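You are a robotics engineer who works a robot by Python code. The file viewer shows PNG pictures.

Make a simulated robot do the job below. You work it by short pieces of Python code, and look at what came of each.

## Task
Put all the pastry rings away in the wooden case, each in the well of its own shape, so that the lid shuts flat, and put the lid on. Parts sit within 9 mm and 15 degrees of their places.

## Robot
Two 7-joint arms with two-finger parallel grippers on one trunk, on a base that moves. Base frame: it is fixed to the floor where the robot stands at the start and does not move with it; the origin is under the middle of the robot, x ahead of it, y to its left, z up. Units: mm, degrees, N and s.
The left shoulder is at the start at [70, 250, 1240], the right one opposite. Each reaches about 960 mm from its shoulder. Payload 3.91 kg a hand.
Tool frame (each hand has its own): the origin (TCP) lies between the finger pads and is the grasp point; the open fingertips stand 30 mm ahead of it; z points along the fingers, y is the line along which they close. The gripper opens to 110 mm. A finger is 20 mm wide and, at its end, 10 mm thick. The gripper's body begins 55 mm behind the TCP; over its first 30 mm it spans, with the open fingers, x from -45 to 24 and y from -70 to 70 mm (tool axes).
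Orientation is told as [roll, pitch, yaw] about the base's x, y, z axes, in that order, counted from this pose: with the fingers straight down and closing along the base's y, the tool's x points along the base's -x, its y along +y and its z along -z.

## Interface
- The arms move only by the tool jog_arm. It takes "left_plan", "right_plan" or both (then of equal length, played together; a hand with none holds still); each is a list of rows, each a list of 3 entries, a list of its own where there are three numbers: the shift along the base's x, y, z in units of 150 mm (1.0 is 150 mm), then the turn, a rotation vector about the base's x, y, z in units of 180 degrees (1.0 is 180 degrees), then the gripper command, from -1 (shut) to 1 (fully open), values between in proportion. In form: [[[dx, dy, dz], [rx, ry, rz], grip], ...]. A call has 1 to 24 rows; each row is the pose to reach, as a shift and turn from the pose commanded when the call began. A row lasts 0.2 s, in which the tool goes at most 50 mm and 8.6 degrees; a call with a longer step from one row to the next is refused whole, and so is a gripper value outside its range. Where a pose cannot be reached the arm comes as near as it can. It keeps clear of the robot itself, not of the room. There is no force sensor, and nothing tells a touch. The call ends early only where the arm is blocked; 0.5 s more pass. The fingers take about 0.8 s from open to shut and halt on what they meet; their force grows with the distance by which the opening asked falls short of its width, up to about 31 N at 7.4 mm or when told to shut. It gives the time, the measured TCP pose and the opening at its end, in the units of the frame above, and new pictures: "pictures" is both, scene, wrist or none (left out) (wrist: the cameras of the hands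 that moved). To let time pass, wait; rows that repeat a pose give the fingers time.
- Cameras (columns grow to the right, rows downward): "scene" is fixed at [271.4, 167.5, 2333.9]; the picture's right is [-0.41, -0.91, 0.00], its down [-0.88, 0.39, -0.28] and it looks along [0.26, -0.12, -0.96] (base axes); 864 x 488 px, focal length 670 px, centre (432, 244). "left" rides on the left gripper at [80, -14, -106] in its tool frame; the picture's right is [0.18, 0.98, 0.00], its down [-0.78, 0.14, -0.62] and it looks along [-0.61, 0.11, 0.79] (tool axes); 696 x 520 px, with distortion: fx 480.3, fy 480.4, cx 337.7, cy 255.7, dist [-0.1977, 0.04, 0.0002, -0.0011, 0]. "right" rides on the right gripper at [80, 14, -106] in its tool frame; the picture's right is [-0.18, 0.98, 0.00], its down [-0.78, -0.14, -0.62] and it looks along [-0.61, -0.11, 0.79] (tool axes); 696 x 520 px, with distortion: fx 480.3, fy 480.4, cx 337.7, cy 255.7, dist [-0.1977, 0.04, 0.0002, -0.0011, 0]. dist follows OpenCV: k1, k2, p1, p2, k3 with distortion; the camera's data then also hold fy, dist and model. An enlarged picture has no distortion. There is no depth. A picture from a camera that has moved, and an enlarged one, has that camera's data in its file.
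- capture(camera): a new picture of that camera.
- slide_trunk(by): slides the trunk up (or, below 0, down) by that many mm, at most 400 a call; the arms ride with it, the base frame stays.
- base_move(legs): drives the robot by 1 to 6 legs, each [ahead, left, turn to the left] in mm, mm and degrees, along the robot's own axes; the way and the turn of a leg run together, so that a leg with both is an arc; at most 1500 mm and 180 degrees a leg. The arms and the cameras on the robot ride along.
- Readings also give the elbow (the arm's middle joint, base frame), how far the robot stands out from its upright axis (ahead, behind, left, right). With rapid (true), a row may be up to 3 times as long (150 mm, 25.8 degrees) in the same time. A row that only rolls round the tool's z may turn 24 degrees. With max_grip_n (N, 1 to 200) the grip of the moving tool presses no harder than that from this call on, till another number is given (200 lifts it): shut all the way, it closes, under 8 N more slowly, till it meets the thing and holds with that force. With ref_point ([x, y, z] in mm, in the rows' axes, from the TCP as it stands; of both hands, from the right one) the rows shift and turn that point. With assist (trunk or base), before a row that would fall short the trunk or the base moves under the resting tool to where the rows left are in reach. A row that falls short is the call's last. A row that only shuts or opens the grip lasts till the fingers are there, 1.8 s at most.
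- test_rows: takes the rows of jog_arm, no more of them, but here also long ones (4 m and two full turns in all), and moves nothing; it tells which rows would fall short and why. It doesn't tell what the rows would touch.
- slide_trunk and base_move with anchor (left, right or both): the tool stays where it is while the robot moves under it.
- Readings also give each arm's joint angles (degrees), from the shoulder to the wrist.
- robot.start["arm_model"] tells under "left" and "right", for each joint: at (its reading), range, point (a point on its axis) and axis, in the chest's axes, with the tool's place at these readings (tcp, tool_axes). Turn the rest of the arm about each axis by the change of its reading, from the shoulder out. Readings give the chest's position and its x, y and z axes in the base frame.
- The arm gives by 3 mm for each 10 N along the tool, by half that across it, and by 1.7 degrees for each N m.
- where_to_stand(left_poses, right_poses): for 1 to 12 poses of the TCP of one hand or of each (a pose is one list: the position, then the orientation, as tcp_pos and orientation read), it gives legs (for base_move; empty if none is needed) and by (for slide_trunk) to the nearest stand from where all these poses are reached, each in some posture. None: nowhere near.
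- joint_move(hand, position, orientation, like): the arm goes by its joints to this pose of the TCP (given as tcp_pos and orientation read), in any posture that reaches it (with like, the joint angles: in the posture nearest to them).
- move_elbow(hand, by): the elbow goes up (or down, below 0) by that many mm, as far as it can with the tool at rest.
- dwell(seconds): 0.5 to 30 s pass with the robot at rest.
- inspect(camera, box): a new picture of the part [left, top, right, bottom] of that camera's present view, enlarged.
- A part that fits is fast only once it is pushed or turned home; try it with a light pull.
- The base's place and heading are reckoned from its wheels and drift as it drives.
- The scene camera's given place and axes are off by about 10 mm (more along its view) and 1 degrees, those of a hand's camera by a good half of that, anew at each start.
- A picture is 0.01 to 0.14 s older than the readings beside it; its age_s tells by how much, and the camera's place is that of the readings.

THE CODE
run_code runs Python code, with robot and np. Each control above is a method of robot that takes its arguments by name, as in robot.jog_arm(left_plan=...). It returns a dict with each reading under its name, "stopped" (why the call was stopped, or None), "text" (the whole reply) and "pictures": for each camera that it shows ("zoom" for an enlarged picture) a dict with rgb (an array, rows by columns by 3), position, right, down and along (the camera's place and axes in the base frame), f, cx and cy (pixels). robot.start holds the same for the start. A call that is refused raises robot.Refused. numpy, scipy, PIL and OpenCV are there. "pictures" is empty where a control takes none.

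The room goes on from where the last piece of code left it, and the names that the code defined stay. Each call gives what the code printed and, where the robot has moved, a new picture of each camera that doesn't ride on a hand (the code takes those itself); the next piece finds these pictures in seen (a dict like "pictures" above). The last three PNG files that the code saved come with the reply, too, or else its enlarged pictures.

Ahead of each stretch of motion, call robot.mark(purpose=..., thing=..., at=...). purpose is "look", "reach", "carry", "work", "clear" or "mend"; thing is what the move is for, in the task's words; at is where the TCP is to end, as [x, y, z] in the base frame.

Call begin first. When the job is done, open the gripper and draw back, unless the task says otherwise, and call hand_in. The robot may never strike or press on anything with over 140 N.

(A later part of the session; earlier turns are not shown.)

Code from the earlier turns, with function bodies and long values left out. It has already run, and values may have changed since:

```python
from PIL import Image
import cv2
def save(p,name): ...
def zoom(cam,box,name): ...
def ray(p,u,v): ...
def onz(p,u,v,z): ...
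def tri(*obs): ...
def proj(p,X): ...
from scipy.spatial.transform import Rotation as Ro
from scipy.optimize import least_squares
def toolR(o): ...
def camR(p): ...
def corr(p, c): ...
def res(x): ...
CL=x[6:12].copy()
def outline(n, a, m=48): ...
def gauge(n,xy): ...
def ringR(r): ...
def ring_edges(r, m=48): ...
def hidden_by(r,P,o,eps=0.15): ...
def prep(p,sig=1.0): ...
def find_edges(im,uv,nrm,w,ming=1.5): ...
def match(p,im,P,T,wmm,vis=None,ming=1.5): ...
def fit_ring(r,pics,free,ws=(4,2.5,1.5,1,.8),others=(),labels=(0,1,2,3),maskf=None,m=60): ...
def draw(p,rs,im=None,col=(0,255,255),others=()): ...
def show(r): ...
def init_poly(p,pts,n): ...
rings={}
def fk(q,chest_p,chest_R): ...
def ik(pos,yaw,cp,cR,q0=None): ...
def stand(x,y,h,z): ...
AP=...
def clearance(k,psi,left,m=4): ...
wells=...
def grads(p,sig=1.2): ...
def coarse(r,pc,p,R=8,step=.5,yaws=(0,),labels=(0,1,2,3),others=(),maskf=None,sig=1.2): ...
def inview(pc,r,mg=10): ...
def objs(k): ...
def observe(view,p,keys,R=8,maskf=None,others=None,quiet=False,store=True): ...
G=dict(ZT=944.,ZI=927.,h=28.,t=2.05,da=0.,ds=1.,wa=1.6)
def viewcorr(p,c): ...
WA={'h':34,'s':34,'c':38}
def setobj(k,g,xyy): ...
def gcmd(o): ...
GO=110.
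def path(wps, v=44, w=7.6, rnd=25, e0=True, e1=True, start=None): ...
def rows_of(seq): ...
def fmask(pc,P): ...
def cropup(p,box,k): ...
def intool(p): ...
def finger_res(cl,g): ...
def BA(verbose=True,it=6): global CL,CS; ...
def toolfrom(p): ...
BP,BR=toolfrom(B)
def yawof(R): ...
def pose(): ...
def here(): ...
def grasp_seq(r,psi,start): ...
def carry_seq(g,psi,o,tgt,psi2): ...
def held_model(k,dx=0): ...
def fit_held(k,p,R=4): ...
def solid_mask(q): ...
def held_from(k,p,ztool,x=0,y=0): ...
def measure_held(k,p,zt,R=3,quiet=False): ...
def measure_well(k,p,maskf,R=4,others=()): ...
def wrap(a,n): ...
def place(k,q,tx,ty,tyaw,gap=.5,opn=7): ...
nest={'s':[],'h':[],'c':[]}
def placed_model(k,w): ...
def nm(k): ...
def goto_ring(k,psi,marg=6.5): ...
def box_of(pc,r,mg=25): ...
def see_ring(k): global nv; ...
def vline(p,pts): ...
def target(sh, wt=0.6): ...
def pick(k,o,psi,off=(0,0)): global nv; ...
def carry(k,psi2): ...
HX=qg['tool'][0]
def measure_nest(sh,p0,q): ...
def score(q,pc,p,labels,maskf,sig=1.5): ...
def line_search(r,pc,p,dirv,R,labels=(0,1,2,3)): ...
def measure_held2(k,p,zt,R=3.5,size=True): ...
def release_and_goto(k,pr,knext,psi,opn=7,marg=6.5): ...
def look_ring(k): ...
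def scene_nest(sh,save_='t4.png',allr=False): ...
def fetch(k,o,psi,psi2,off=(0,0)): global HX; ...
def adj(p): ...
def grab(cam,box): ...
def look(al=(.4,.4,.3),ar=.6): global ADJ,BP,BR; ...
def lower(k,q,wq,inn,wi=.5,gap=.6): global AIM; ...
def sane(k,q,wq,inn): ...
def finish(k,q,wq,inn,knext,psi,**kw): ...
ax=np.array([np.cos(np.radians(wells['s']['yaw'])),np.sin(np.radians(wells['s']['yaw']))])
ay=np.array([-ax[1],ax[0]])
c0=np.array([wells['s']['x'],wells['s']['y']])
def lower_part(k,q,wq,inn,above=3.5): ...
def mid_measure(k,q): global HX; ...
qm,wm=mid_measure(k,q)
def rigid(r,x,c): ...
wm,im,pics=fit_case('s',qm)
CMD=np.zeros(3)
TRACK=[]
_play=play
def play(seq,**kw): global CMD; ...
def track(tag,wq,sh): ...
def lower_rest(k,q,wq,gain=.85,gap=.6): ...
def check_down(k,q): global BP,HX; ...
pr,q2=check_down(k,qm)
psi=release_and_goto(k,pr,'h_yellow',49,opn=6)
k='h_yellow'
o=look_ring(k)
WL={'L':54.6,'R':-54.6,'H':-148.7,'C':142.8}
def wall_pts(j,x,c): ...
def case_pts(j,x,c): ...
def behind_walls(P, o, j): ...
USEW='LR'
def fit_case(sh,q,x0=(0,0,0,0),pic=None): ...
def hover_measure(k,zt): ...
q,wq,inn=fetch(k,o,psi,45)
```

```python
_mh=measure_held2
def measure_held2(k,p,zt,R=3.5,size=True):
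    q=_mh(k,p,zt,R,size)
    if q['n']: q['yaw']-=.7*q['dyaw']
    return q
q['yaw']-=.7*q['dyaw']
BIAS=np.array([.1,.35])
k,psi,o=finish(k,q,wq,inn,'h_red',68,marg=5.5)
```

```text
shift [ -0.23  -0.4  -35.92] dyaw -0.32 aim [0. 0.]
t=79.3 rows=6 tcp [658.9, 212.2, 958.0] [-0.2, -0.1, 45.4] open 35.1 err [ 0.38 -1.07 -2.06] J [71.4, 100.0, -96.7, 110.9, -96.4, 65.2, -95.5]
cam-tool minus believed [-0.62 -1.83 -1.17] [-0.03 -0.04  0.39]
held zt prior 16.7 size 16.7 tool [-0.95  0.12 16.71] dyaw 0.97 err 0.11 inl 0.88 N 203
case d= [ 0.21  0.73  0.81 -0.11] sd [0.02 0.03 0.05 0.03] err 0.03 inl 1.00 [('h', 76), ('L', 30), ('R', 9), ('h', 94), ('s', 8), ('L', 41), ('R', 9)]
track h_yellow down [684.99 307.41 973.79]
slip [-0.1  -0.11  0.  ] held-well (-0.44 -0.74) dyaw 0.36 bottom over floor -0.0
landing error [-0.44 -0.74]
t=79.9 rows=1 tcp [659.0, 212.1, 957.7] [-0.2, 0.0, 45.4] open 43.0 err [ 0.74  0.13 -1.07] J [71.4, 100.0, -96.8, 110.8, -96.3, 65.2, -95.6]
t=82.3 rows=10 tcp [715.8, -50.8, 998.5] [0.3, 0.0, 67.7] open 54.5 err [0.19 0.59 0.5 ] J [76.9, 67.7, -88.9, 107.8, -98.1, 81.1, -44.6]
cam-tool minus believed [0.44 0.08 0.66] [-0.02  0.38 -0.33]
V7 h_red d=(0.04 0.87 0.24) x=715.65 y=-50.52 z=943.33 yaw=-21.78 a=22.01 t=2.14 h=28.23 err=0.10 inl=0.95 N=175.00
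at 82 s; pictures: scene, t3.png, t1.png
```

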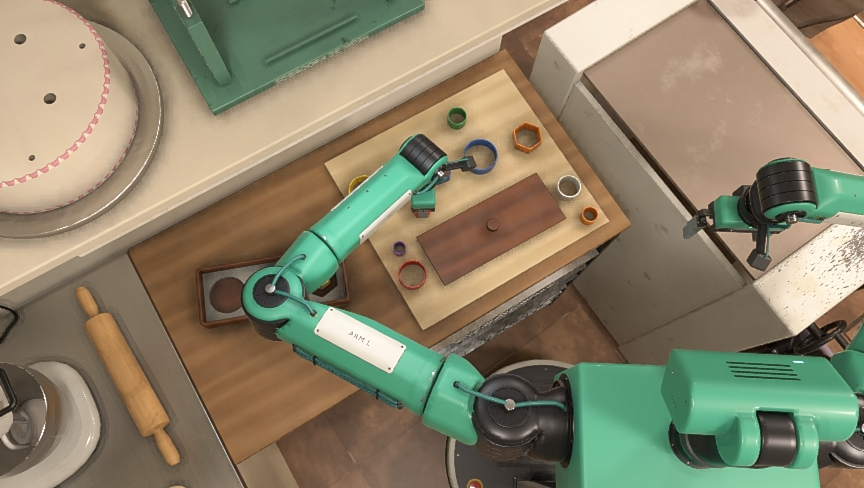

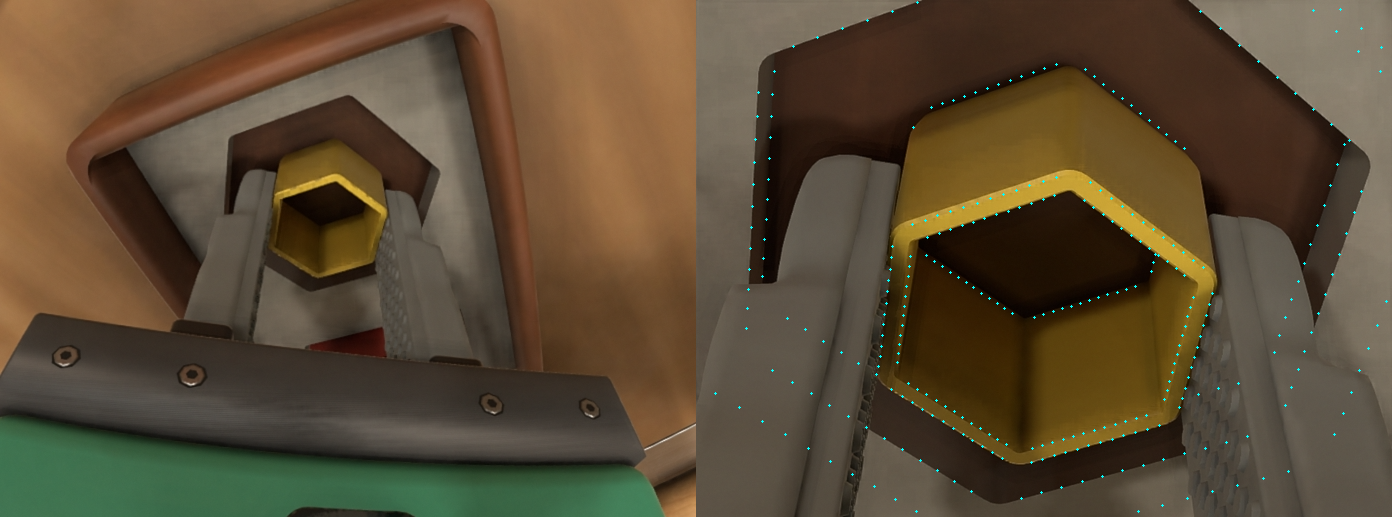

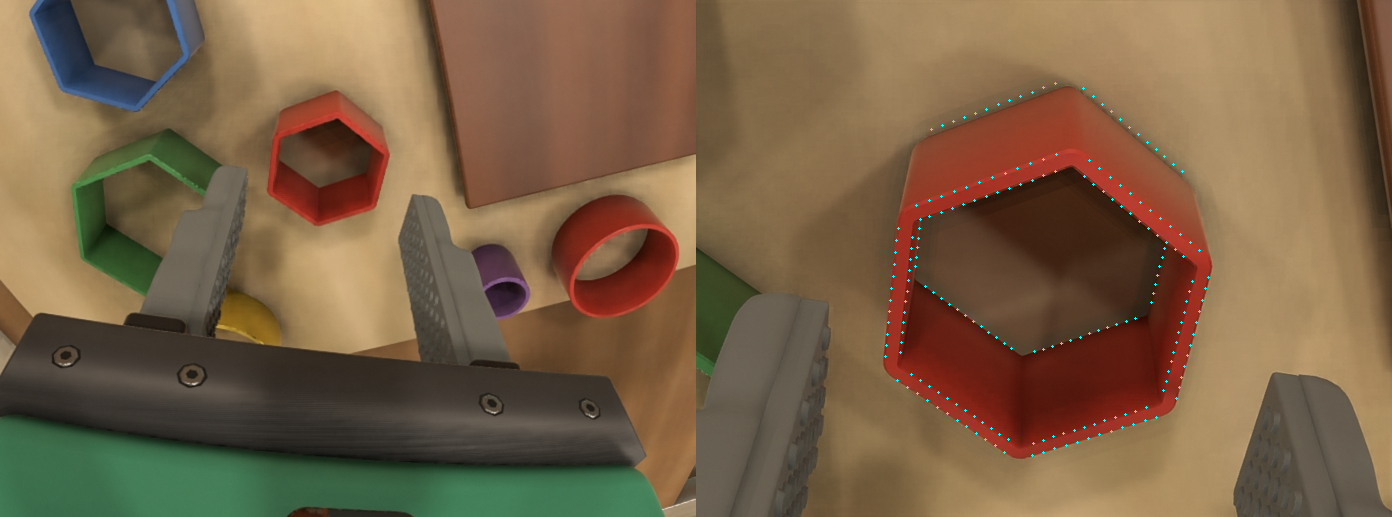

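```python
def setbias(k,g=1.05):
    global BIAS
    u=np.array([wells[k[0]]['x']-rings[k]['x'],wells[k[0]]['y']-rings[k]['y']]);BIAS=g*u/np.linalg.norm(u)
def lower(k,q,wq,inn,wi=.5,gap=.9):
    global AIM
    t=np.array([wq['x'],wq['y']]);ty=wq['yaw']
    if inn: t=t+wi*(np.array([inn['x'],inn['y']])-t);ty+=wi*wrap(inn['yaw']-ty,q['n'])
    AIM=t-[wq['x'],wq['y']]
    dz=wq['z']-12+gap-(q['z']-q['h']);dyaw=wrap(ty-q['yaw'],q['n'])
    Rz=Ro.from_euler('z',dyaw,degrees=True).as_matrix();off=Rz@(np.array([q['x'],q['y'],q['z']])-BP)
    end=np.array([t[0],t[1],q['z']+dz])-off;Rt=Rz@BR
    print('shift',end-BP,'dyaw %.2f'%dyaw,'aim',AIM,'bias',BIAS)
    play([(np.array([*(end[:2]+BIAS*min(1,.65+f_)),BP[2]+dz*f_]),Rt,GO) for f_ in (.07,.2,.4,.7,.92,1.)])
setbias(k);q,wq,inn=fetch(k,o,psi,45)
k,psi,o=finish(k,q,wq,inn,'h_blue',28)
```

```text
t=84.0 rows=5 tcp [716.0, -50.6, 960.9] [-0.1, 0.1, 68.1] open 43.1 err [ 0.35 -0.08  0.57] J [73.4, 66.8, -90.0, 106.3, -100.9, 76.9, -44.0]
cam-tool minus believed [-0.16 -0.75  0.97] [-0.2   0.06  0.06]
held zt prior 17.1 size 17.1 tool [-0.5   0.32 17.11] dyaw 0.15 err 0.09 inl 0.97 N 203
t=86.7 rows=11 tcp [658.3, 214.3, 997.2] [-0.1, -0.2, 45.6] open 43.1 err [-0.66  1.2   1.2 ] J [72.3, 102.4, -91.4, 112.7, -94.1, 70.9, -96.4]
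cam-tool minus believed [-1.31  1.24  1.34] [-0.1  -0.08  0.28]
held zt prior 17.1 size 16.1 tool [-0.12 -0.13 16.61] dyaw -0.56 err 0.11 inl 0.92 N 203
case d= [-0.15 -0.21 -0.87 -0.03] sd [0.02 0.03 0.06 0.03] err 0.03 inl 1.00 [('h', 85), ('L', 38), ('R', 14), ('h', 40), ('L', 27), ('R', 27)]
track h_red hover [684.91 308.07 975.44]
inner-well expected (-0.44 -0.74) seen (-0.75 -1.04) dyaw 0.20 err 0.04 inl 0.95 N 110
held-well (-0.40 0.32) dyaw 0.03 bottom above inner top 10.6
shift [  0.03  -0.84 -37.64] dyaw 0.07 aim [-0.37 -0.52] bias [-0.22  1.03]
t=88.8 rows=6 tcp [659.0, 215.1, 957.3] [-0.3, -0.1, 45.6] open 43.1 err [ 0.62  1.33 -1.44] J [69.2, 100.2, -94.5, 110.7, -95.9, 65.0, -95.7]
cam-tool minus believed [1.58 0.55 0.6 ] [-0.11 -0.25  0.04]
held zt prior 16.6 size 16.6 tool [-0.26  0.04 16.61] dyaw 0.20 err 0.10 inl 0.88 N 187
case d= [-0.4   0.56  0.22 -0.  ] sd [0.02 0.03 0.05 0.03] err 0.03 inl 1.00 [('h', 72), ('L', 30), ('R', 7), ('h', 66), ('s', 12), ('L', 33), ('R', 7)]
track h_red down [685.61 307.68 974.23]
slip [-0.14  0.17  0.  ] held-well (0.12 0.32) dyaw 0.33 bottom over floor -0.3
landing error [0.5  0.84]
t=89.4 rows=1 tcp [658.3, 216.3, 958.1] [-0.2, -0.1, 45.7] open 51.1 err [-0.92  2.72 -0.29] J [69.1, 100.2, -94.5, 110.5, -95.8, 65.0, -95.9]
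t=92.5 rows=12 tcp [775.9, -120.8, 997.4] [0.2, -0.2, 27.6] open 67.3 err [-0.38  1.04 -0.6 ] J [76.9, 54.9, -86.7, 93.2, -98.3, 83.0, -86.8]
cam-tool minus believed [-0.2   0.12 -0.6 ] [ 0.19 -0.12 -0.14]
V8 h_blue d=(1.08 1.16 0.27) x=777.37 y=-120.68 z=943.33 yaw=-1.94 a=26.08 t=2.14 h=28.23 err=0.12 inl=0.98 N=176.00
at 93 s; pictures: scene, t2.png, t3.png, t1.png
```

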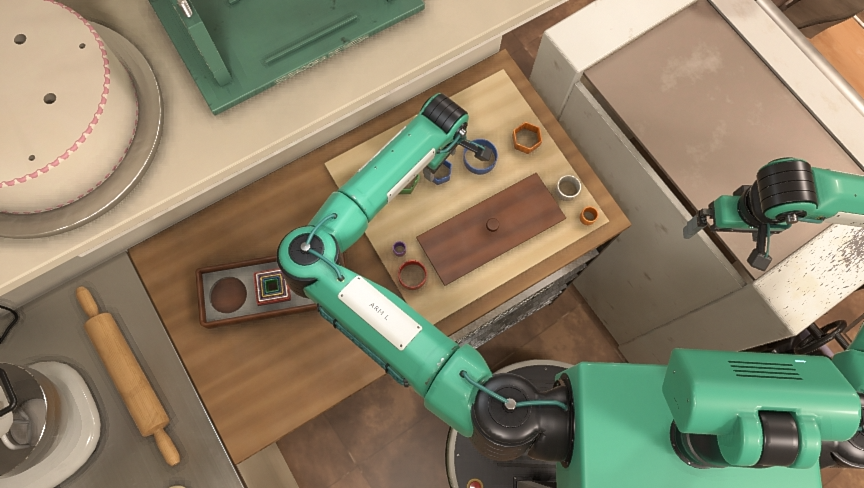

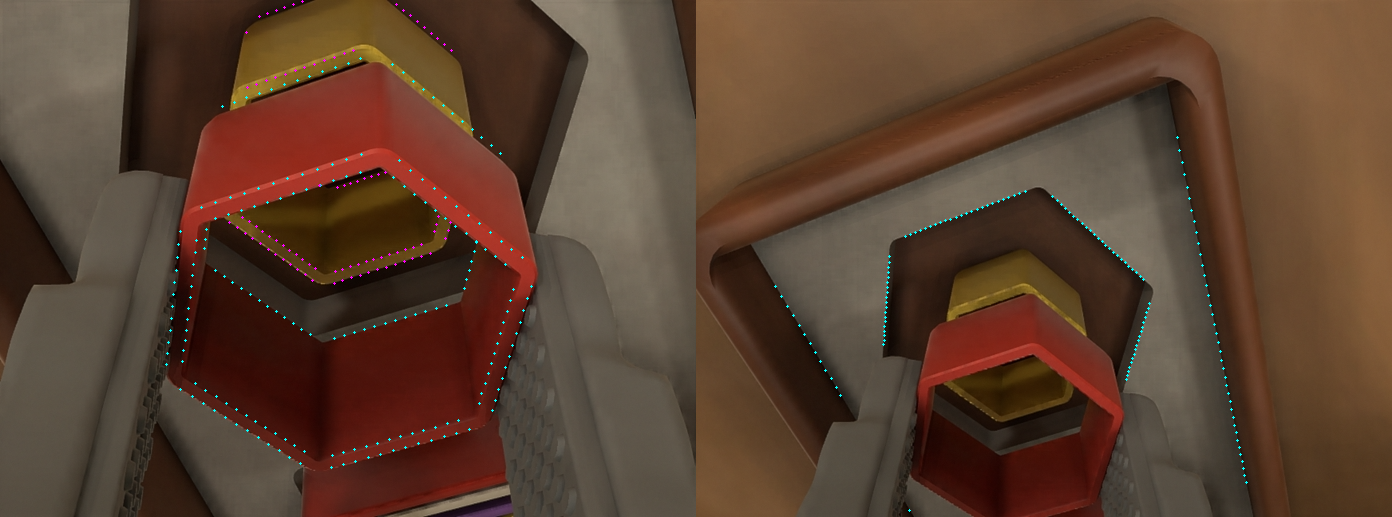

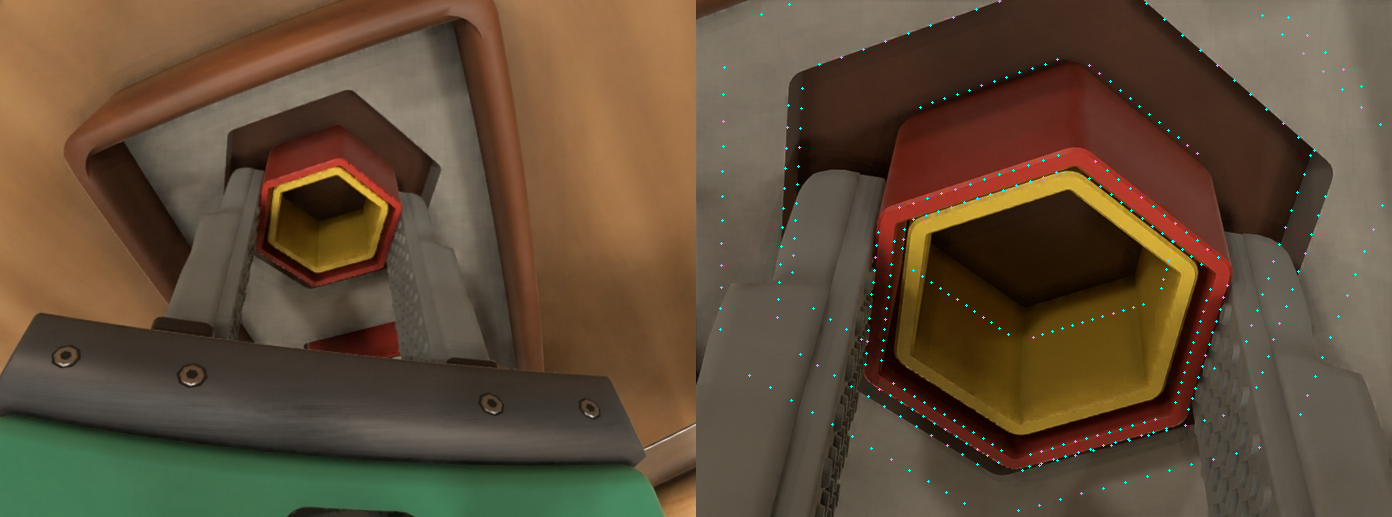

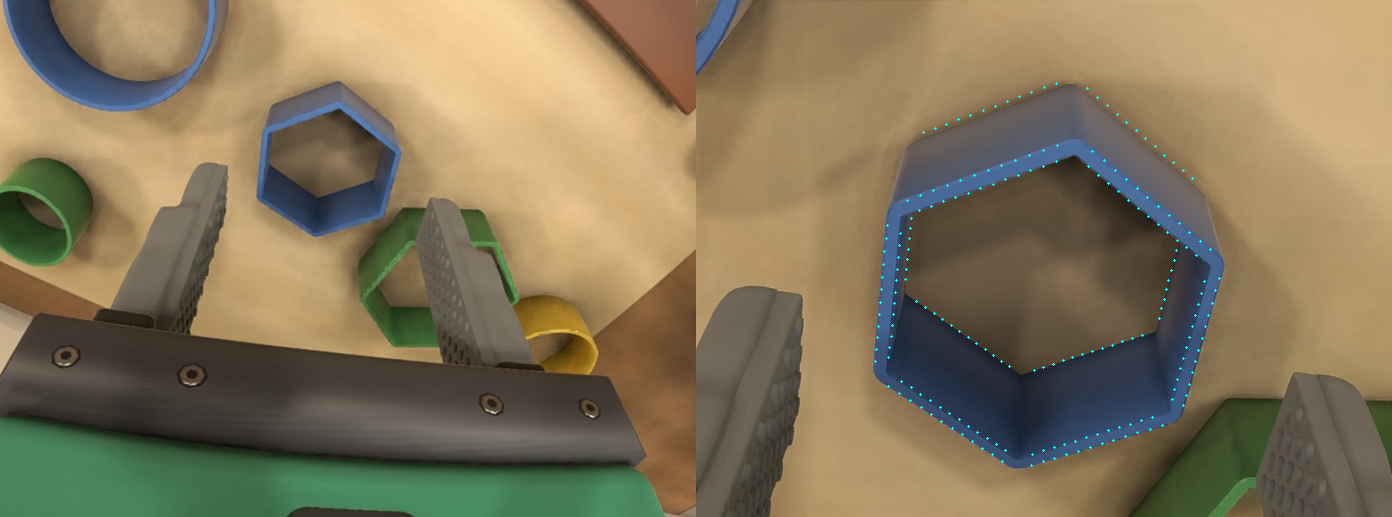

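```python
def autobias(k):
    global BIAS
    setbias(k,.8);dn=[t[1][:2] for t in TRACK if t[0][0]==k[0] and not t[0].endswith('hover')];hv=TRACK[-1][1][:2]
    if dn:
        wt=.5 if len(dn)==1 else .65;BIAS=wt*(hv-np.mean(dn,0))+(1-wt)*BIAS
q,wq,inn=fetch(k,o,psi,45);autobias(k)
k,psi,o=finish(k,q,wq,inn,'h_orange',42)
```

```text
t=94.3 rows=5 tcp [776.9, -120.1, 961.5] [0.1, 0.0, 28.0] open 51.1 err [-0.47  0.58  1.17] J [75.3, 54.0, -89.2, 91.1, -99.1, 79.1, -87.1]
cam-tool minus believed [ 0.79 -0.32  1.35] [ 0.12  0.2  -0.02]
held zt prior 17.2 size 17.2 tool [ 0.43  0.61 17.19] dyaw 0.28 err 0.16 inl 0.85 N 200
t=97.2 rows=12 tcp [659.5, 213.7, 996.7] [0.2, 0.1, 45.3] open 51.1 err [-0.11 -0.06  0.7 ] J [74.0, 101.9, -93.2, 112.3, -94.3, 71.3, -96.7]
cam-tool minus believed [ 0.37 -0.43  0.72] [0.01 0.24 0.01]
held zt prior 17.2 size 15.3 tool [ 1.14 -0.05 16.04] dyaw 0.01 err 0.15 inl 0.96 N 207
case d= [0.18 0.28 0.14 0.07] sd [0.02 0.03 0.06 0.03] err 0.03 inl 1.00 [('h', 77), ('L', 33), ('R', 14), ('h', 34), ('L', 22), ('R', 28)]
track h_blue hover [685.43 307.59 974.5 ]
inner-well expected (0.12 0.32) seen (0.14 0.38) dyaw 0.12 err 0.05 inl 1.00 N 118
held-well (-0.63 -0.91) dyaw -0.07 bottom above inner top 10.0
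shift [  0.7    1.1  -37.04] dyaw 0.13 aim [0.07 0.19] bias [-0.01  0.29]
t=98.7 rows=6 tcp [659.4, 215.0, 959.0] [-0.3, 0.0, 45.3] open 51.1 err [-0.95 -0.05 -0.17] J [71.0, 100.0, -96.3, 110.3, -96.0, 65.2, -96.3]
cam-tool minus believed [-0.07  0.19 -0.51] [-0.1  -0.23 -0.12]
held zt prior 16.0 size 16.0 tool [ 1.08  0.08 16.04] dyaw 0.06 err 0.14 inl 0.98 N 196
case d= [-0.39  0.19  0.71  0.09] sd [0.02 0.04 0.07 0.04] err 0.02 inl 1.00 [('h', 60), ('L', 31), ('R', 6), ('h', 43), ('s', 18), ('L', 25), ('R', 9)]
track h_blue down [685.79 307.7  973.83]
slip [-0.05  0.13  0.  ] held-well (0.40 0.71) dyaw -0.02 bottom over floor 0.2
landing error [0.33 0.52]
t=99.5 rows=1 tcp [659.3, 214.9, 958.8] [-0.2, 0.0, 45.3] open 59.2 err [-1.24  0.02  0.44] J [71.0, 100.0, -96.3, 110.2, -95.9, 65.2, -96.3]
t=103.2 rows=16 tcp [765.6, -337.0, 1000.3] [0.2, 0.0, 41.9] open 72.3 err [-0.53  0.59  2.3 ] J [79.4, 26.4, -87.4, 72.9, -98.6, 85.4, -64.5]
cam-tool minus believed [-0.98  0.08 -0.14] [0.22 0.1  0.18]
V9 h_orange d=(0.92 1.08 0.16) x=767.06 y=-336.50 z=943.33 yaw=11.93 a=29.94 t=2.14 h=28.23 err=0.08 inl=0.99 N=174.00
at 103 s; pictures: scene, t2.png, t3.png, t1.png
```

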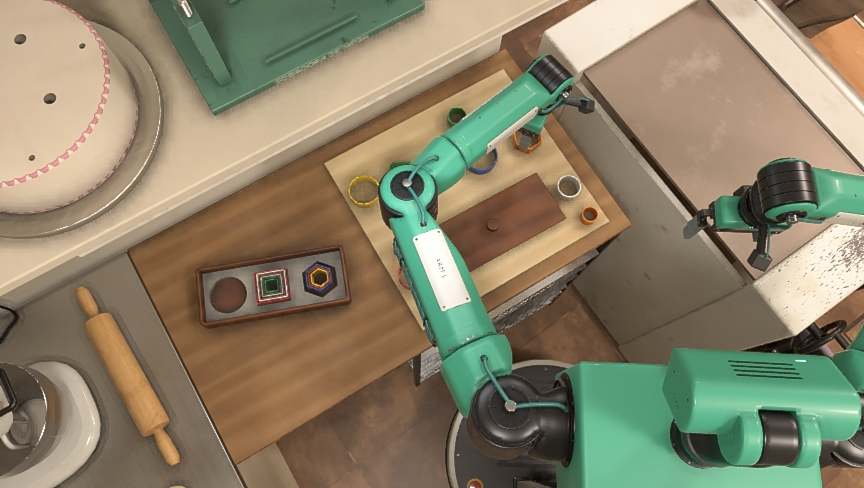

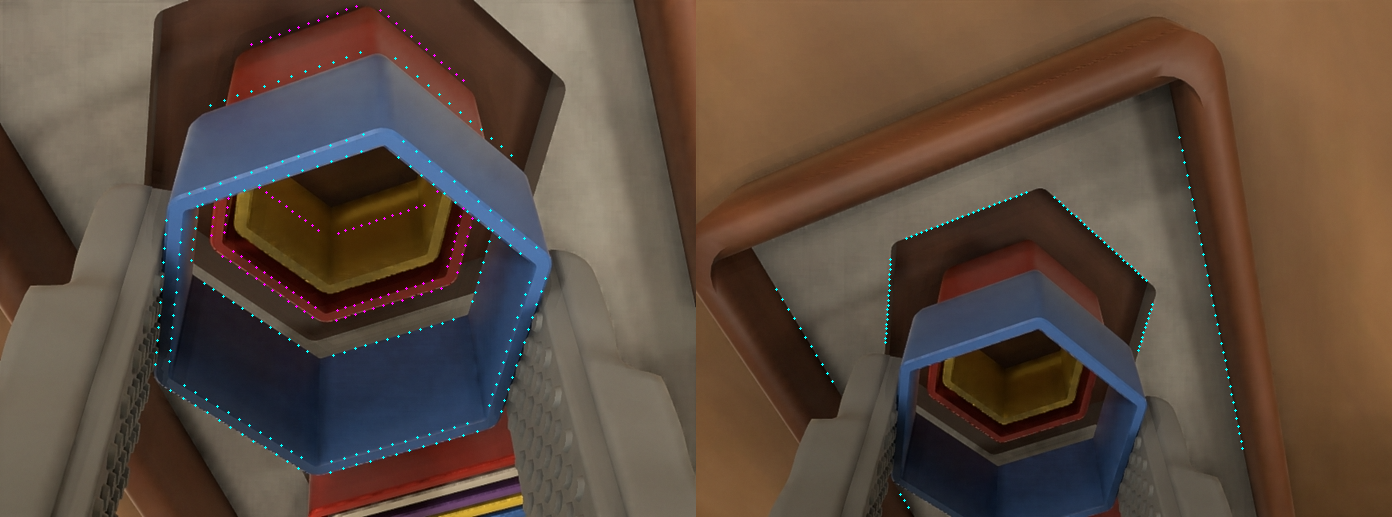

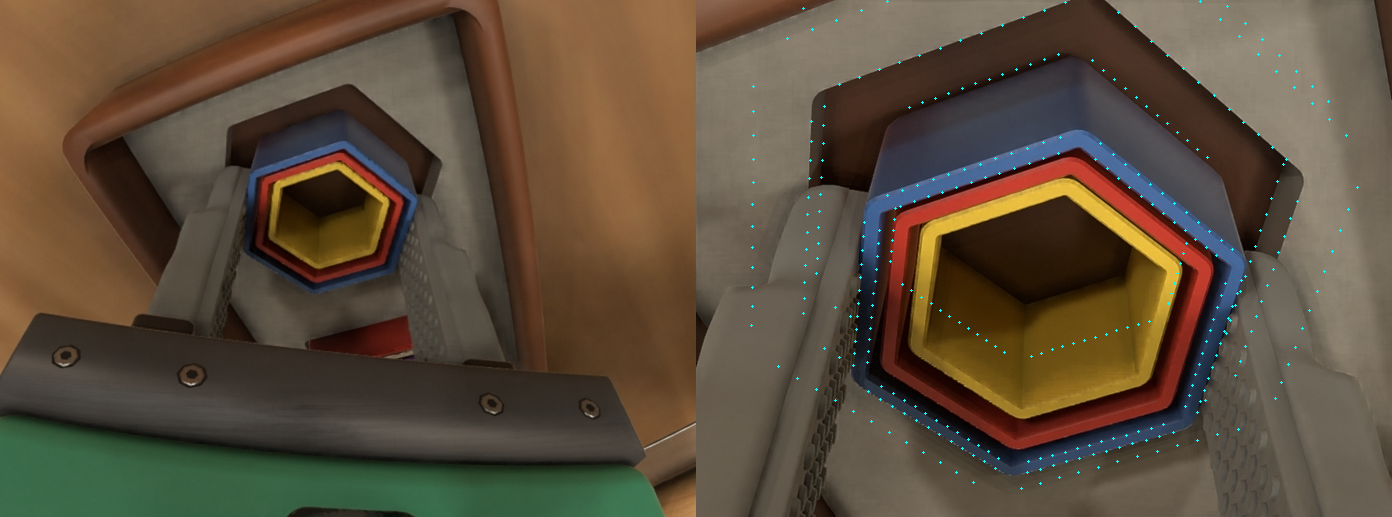

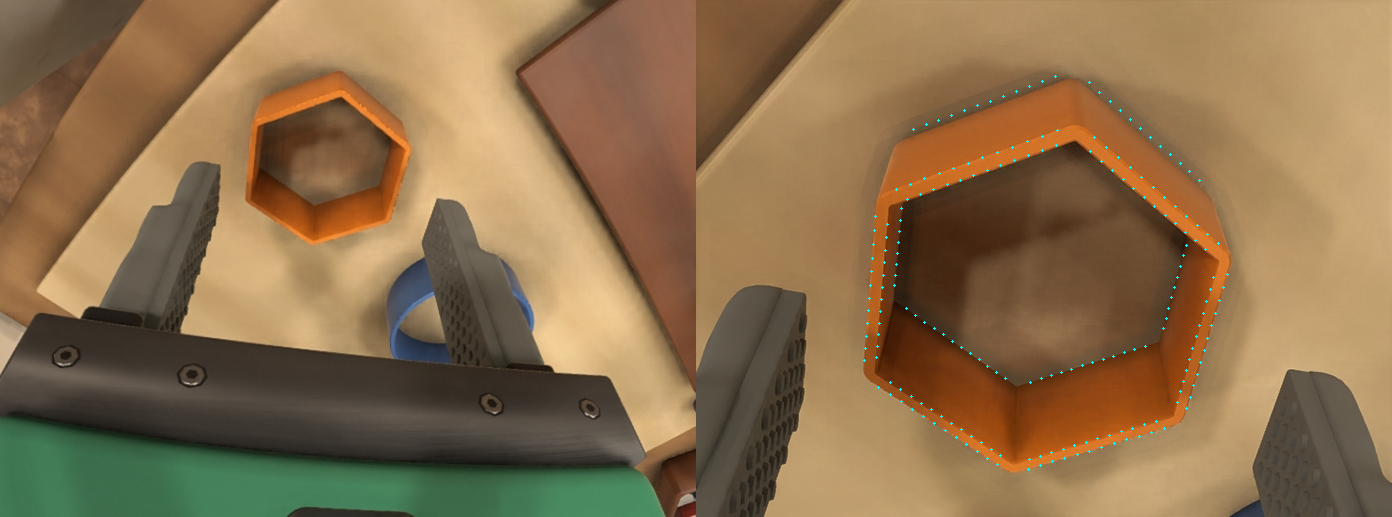

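```python
_=scene_nest('h',save_=None,allr=True)
q,wq,inn=fetch(k,o,psi,45);autobias(k)
k,psi,o=finish(k,q,wq,inn,'h_green',66)
```

```text
scene well d=(-0.04 -0.08) err 0.04 inl 1.00
 a=18 hand says (-0.44 -0.74) scene says (-0.83 -1.16) dyaw 0.02 err 0.08 inl 0.98
 a=22 hand says (0.12 0.32) scene says (0.03 0.12) dyaw 0.01 err 0.12 inl 0.92
 a=26 hand says (0.40 0.71) scene says (0.40 0.47) dyaw -0.15 err 0.04 inl 0.97
t=105.0 rows=5 tcp [766.5, -335.8, 960.5] [-0.2, 0.1, 41.9] open 59.0 err [-0.56  0.7   0.17] J [76.6, 26.1, -88.2, 71.3, -100.2, 81.8, -65.4]
cam-tool minus believed [-1.26  0.03  1.43] [-0.25  0.18  0.02]
held zt prior 17.1 size 17.1 tool [-0.54  0.28 17.12] dyaw -0.00 err 0.10 inl 0.76 N 205
t=108.9 rows=17 tcp [659.0, 213.8, 995.3] [0.1, -0.2, 45.0] open 59.0 err [ 0.07  0.73 -0.7 ] J [74.1, 102.1, -93.6, 112.5, -94.7, 70.8, -96.9]
cam-tool minus believed [-0.21 -0.72 -1.68] [ 0.11 -0.12 -0.31]
held zt prior 17.1 size 15.4 tool [ 0.17 -0.08 16.07] dyaw 0.02 err 0.16 inl 0.93 N 206
case d= [-0.41 -0.43  0.91  0.21] sd [0.02 0.03 0.06 0.03] err 0.02 inl 1.00 [('h', 66), ('L', 33), ('R', 9), ('h', 23), ('L', 22), ('R', 22)]
track h_orange hover [685.5  308.41 973.13]
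inner-well expected (0.40 0.71) seen (0.40 0.58) dyaw -0.09 err 0.14 inl 1.00 N 129
held-well (-0.04 -0.11) dyaw -0.39 bottom above inner top 8.6
shift [  0.24   0.41 -35.66] dyaw 0.35 aim [0.2  0.29] bias [-0.03  0.8 ]
t=110.3 rows=6 tcp [660.2, 214.8, 959.6] [0.1, -0.1, 45.4] open 59.0 err [ 1.09  0.52 -0.38] J [71.3, 100.0, -96.4, 110.6, -96.3, 65.5, -95.8]
cam-tool minus believed [-0.8   0.26  0.27] [-0.05  0.03  0.09]
held zt prior 16.1 size 16.1 tool [ 0.19  0.16 16.07] dyaw 0.17 err 0.17 inl 1.00 N 205
case d= [-0.27  0.15  0.77  0.11] sd [0.02 0.03 0.05 0.05] err 0.02 inl 1.00 [('h', 57), ('L', 25), ('R', 4), ('h', 42), ('s', 21), ('L', 18), ('R', 10)]
track h_orange down [685.42 307.99 973.25]
slip [0.02 0.25 0.  ] held-well (-0.10 0.83) dyaw 0.15 bottom over floor 1.0
landing error [-0.3   0.53]
t=110.9 rows=1 tcp [660.2, 214.7, 959.4] [0.1, -0.1, 45.4] open 67.1 err [0.76 0.41 0.21] J [71.2, 100.0, -96.4, 110.5, -96.2, 65.5, -95.8]
t=113.6 rows=10 tcp [796.4, -37.4, 999.3] [-0.3, -0.3, 66.5] open 81.1 err [1.05 1.9  1.3 ] J [76.2, 63.4, -86.2, 92.6, -97.1, 81.5, -57.0]
cam-tool minus believed [1.68 0.88 1.21] [ 0.16 -0.28  0.06]
V10 h_green d=(-0.64 1.18 -0.05) x=794.71 y=-38.12 z=943.33 yaw=-23.79 a=33.95 t=2.14 h=28.23 err=0.07 inl=0.95 N=181.00
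at 114 s; pictures: scene, t2.png, t3.png, t1.png
```

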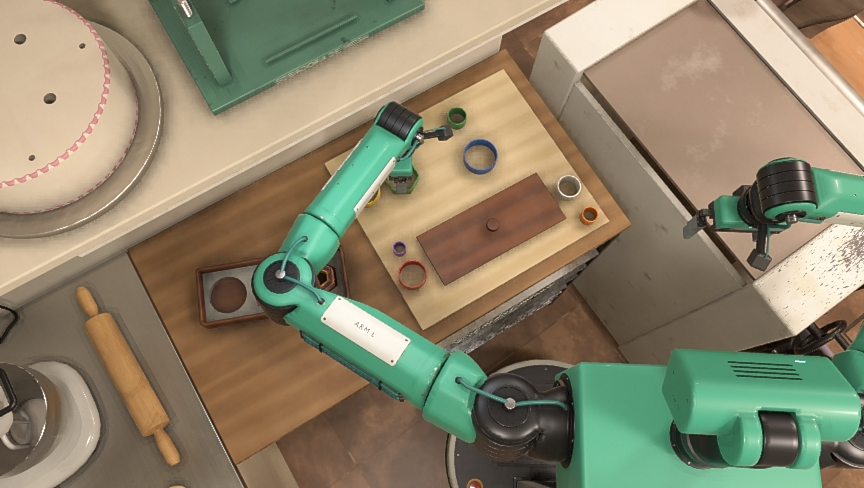

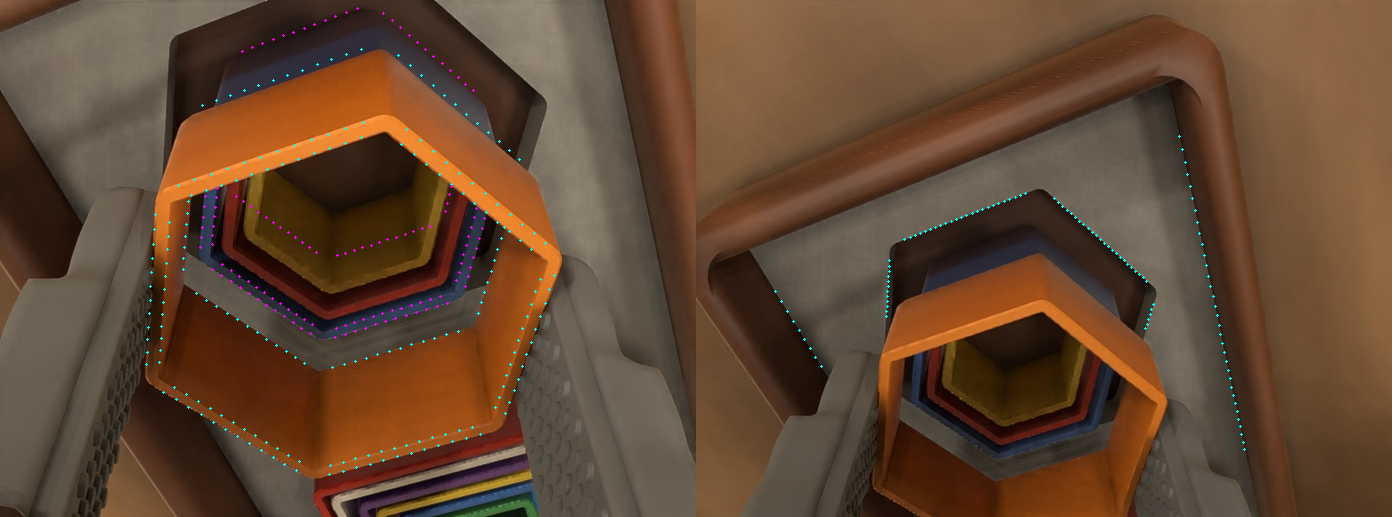

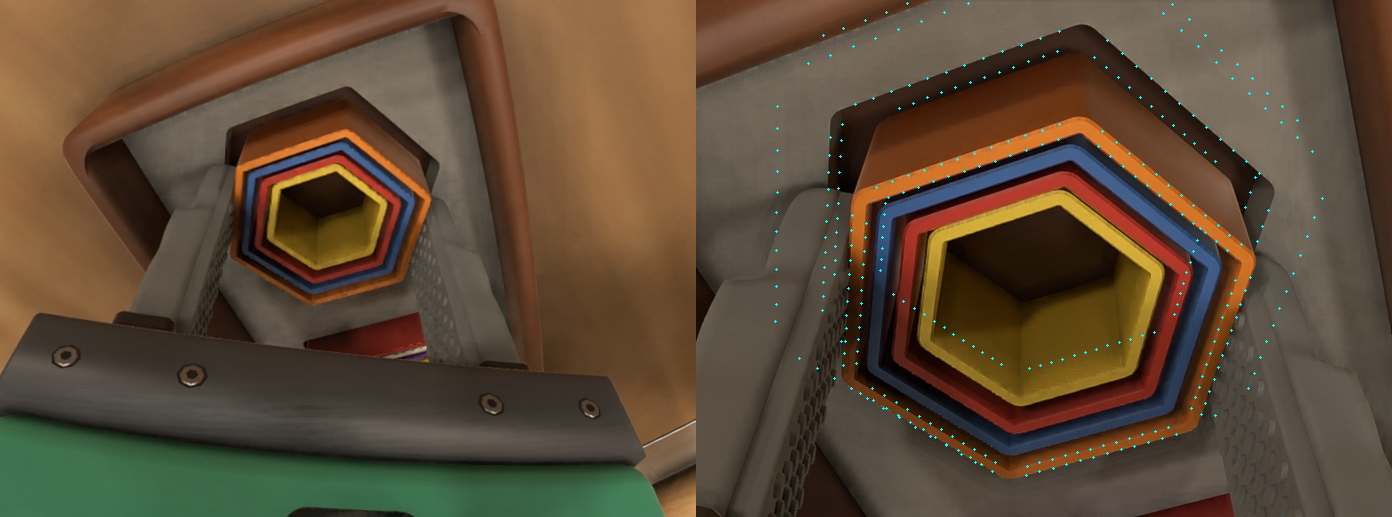

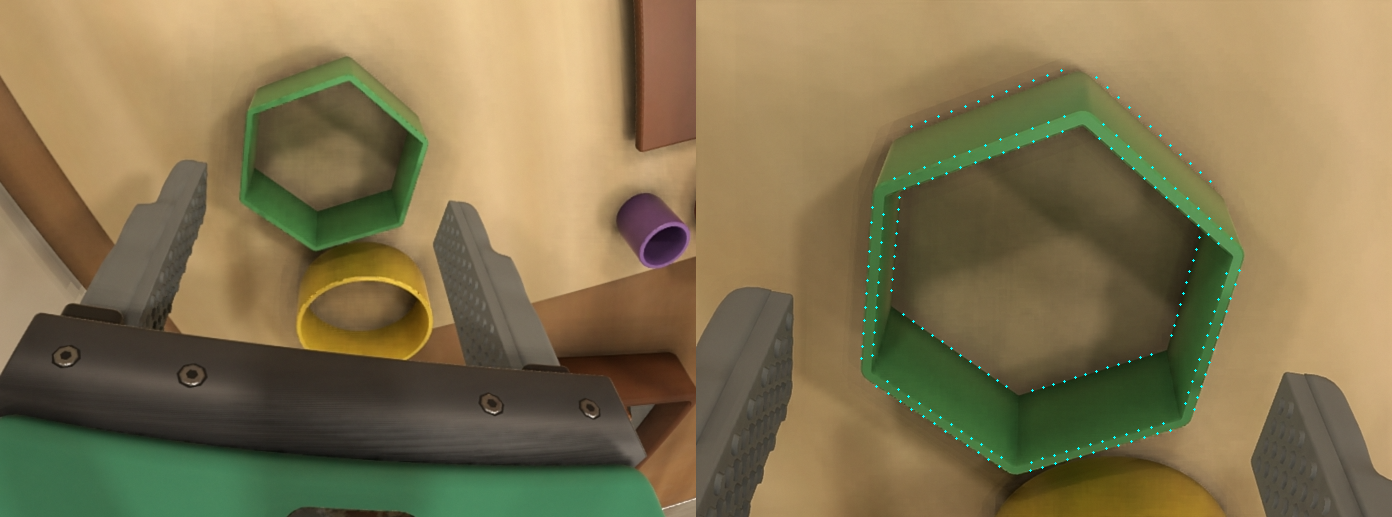

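```python
_lower=lower
def lower(k,q,wq,inn,wi=.5,gap=.9):
    return _lower(k,q,wq,inn,wi=.3 if AP[k]==WA[k[0]] else wi,gap=gap)
q,wq,inn=fetch(k,o,psi,45);autobias(k);BIAS=BIAS-[0,.3]
k,psi,o=finish(k,q,wq,inn,'c_purple',35,opn=6)
```

```text
t=115.7 rows=5 tcp [794.9, -38.9, 961.4] [0.0, 0.0, 66.2] open 67.1 err [ 0.19 -0.78  1.07] J [74.9, 62.5, -89.6, 91.1, -97.6, 77.1, -57.2]
cam-tool minus believed [ 0.21 -0.27  1.09] [0.03 0.05 0.03]
held zt prior 17.2 size 17.2 tool [-0.63  0.48 17.16] dyaw -0.06 err 0.19 inl 0.93 N 199
t=118.4 rows=11 tcp [657.5, 213.2, 995.5] [0.0, -0.3, 45.3] open 67.1 err [-1.37  0.2  -0.5 ] J [72.6, 102.3, -91.8, 112.8, -94.3, 71.0, -96.6]
cam-tool minus believed [-1.62  1.04 -0.46] [ 0.05 -0.1   0.07]
held zt prior 17.2 size 15.5 tool [-0.16  0.04 16.18] dyaw 0.21 err 0.13 inl 0.96 N 211
case d= [ 0.07  0.01 -0.53  0.16] sd [0.02 0.03 0.07 0.03] err 0.01 inl 1.00 [('h', 54), ('L', 33), ('R', 7), ('h', 11), ('L', 22), ('R', 16)]
track h_green hover [685.39 308.57 974.33]
inner-well expected (-0.10 0.83) seen (-0.00 0.69) dyaw -0.28 err 0.12 inl 1.00 N 137
held-well (-1.01 -0.06) dyaw -0.05 bottom above inner top 10.2
shift [  1.01   0.27 -37.21] dyaw -0.03 aim [-0.    0.21] bias [-0.18  0.52]
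t=119.8 rows=6 tcp [658.7, 214.1, 958.6] [0.1, -0.3, 45.3] open 67.1 err [-0.4   0.07 -0.05] J [69.6, 100.1, -94.8, 110.8, -96.1, 65.4, -95.8]
cam-tool minus believed [-0.46 -1.27 -0.95] [-0.03  0.07  0.05]
held zt prior 16.2 size 16.2 tool [-0.08 -0.12 16.18] dyaw 0.05 err 0.14 inl 0.98 N 210
case d= [-0.27  0.62  0.04  0.16] sd [0.02 0.03 0.05 0.05] err 0.03 inl 0.91 [('h', 37), ('L', 24), ('R', 3), ('h', 24), ('s', 22), ('L', 18), ('R', 12)]
track h_green down [685.55 307.72 973.62]
slip [ 0.08 -0.16  0.  ] held-well (0.03 -0.30) dyaw -0.10 bottom over floor 0.2
landing error [ 0.03 -0.51]
t=120.4 rows=1 tcp [658.4, 213.6, 959.9] [0.1, -0.2, 45.3] open 74.1 err [-0.79  0.42  1.44] J [69.7, 100.1, -94.7, 110.8, -96.0, 65.5, -95.9]
t=122.4 rows=8 tcp [648.2, 34.4, 998.0] [0.1, 0.0, 35.0] open 41.0 err [0.58 1.84 0.  ] J [70.0, 83.1, -85.9, 121.1, -100.4, 77.8, -79.2]
cam-tool minus believed [1.05 0.93 0.68] [-0.    0.21 -0.17]
V11 c_purple d=(0.45 -0.03 0.00) x=648.07 y=32.53 z=943.33 yaw=4.12 a=14.00 t=2.14 h=28.23 err=0.12 inl=0.94 N=174.00
at 122 s; pictures: scene, t2.png, t3.png, t1.png
```

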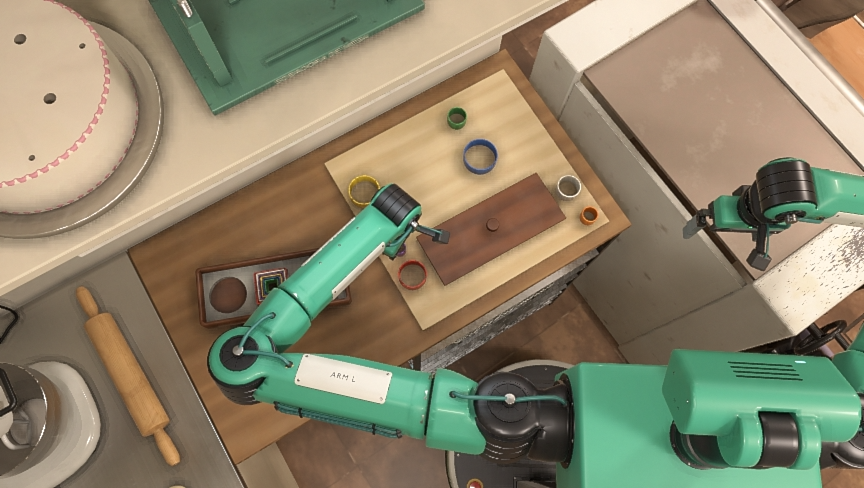

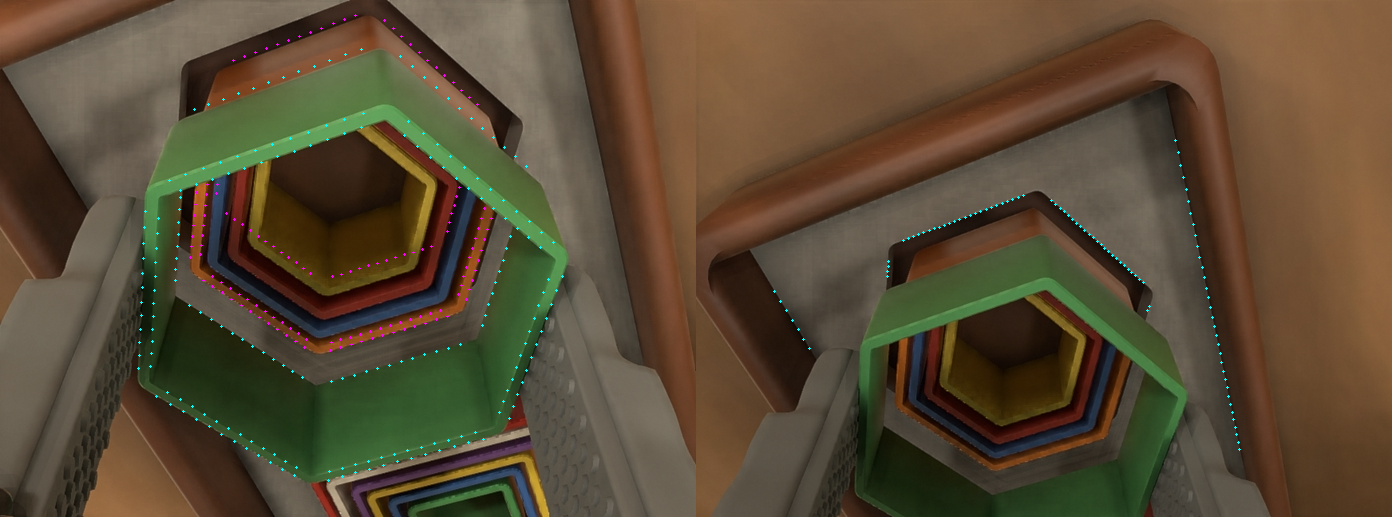

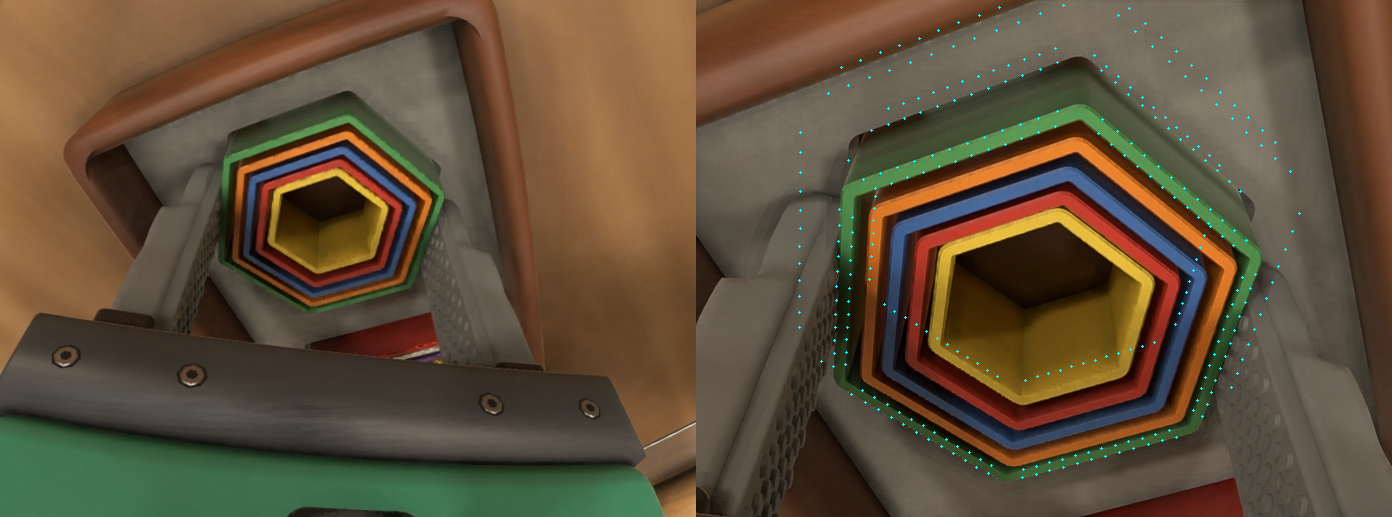

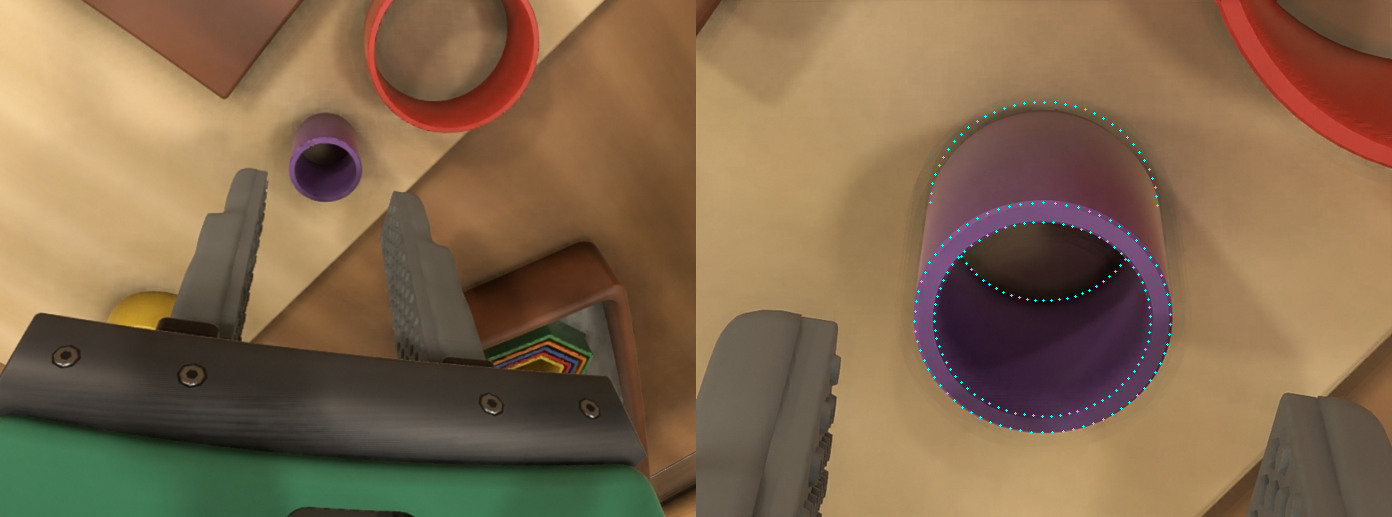

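```python
q,wq,inn=fetch(k,o,psi,35);autobias(k);print(sane(k,q,wq,inn))
```

```text
t=124.2 rows=5 tcp [648.0, 33.3, 960.9] [-0.3, -0.1, 34.9] open 27.2 err [-0.07  0.77  0.57] J [66.4, 81.7, -87.7, 119.4, -104.0, 73.1, -78.4]
cam-tool minus believed [-0.7  -0.11  0.13] [-0.27 -0.13 -0.13]
held zt prior 17.1 size 17.1 tool [-0.64 -0.08 17.05] dyaw 0.00 err 0.10 inl 0.89 N 210
t=127.3 rows=13 tcp [709.3, 400.9, 995.6] [0.0, -0.1, 35.2] open 27.1 err [ 1.28 -0.02 -0.4 ] J [74.1, 104.0, -94.5, 84.2, -84.1, 70.3, -138.7]
cam-tool minus believed [-0.33 -1.06  0.55] [ 0.   -0.05  0.2 ]
held zt prior 17.1 size 16.7 tool [-0.62  0.03 16.87] dyaw 0.00 err 0.09 inl 0.97 N 211
case d= [-0.81 -0.11  0.57 -0.11] sd [0.02 0.02 0.07 0.06] err 0.02 inl 1.00 [('s', 2), ('c', 94), ('R', 18), ('c', 48), ('R', 15)]
track c_purple hover [686.72 308.3  973.27]
held-well (0.97 -0.10) dyaw 0.00 bottom above inner top 8.5
True
at 127 s; pictures: scene, t2.png
```

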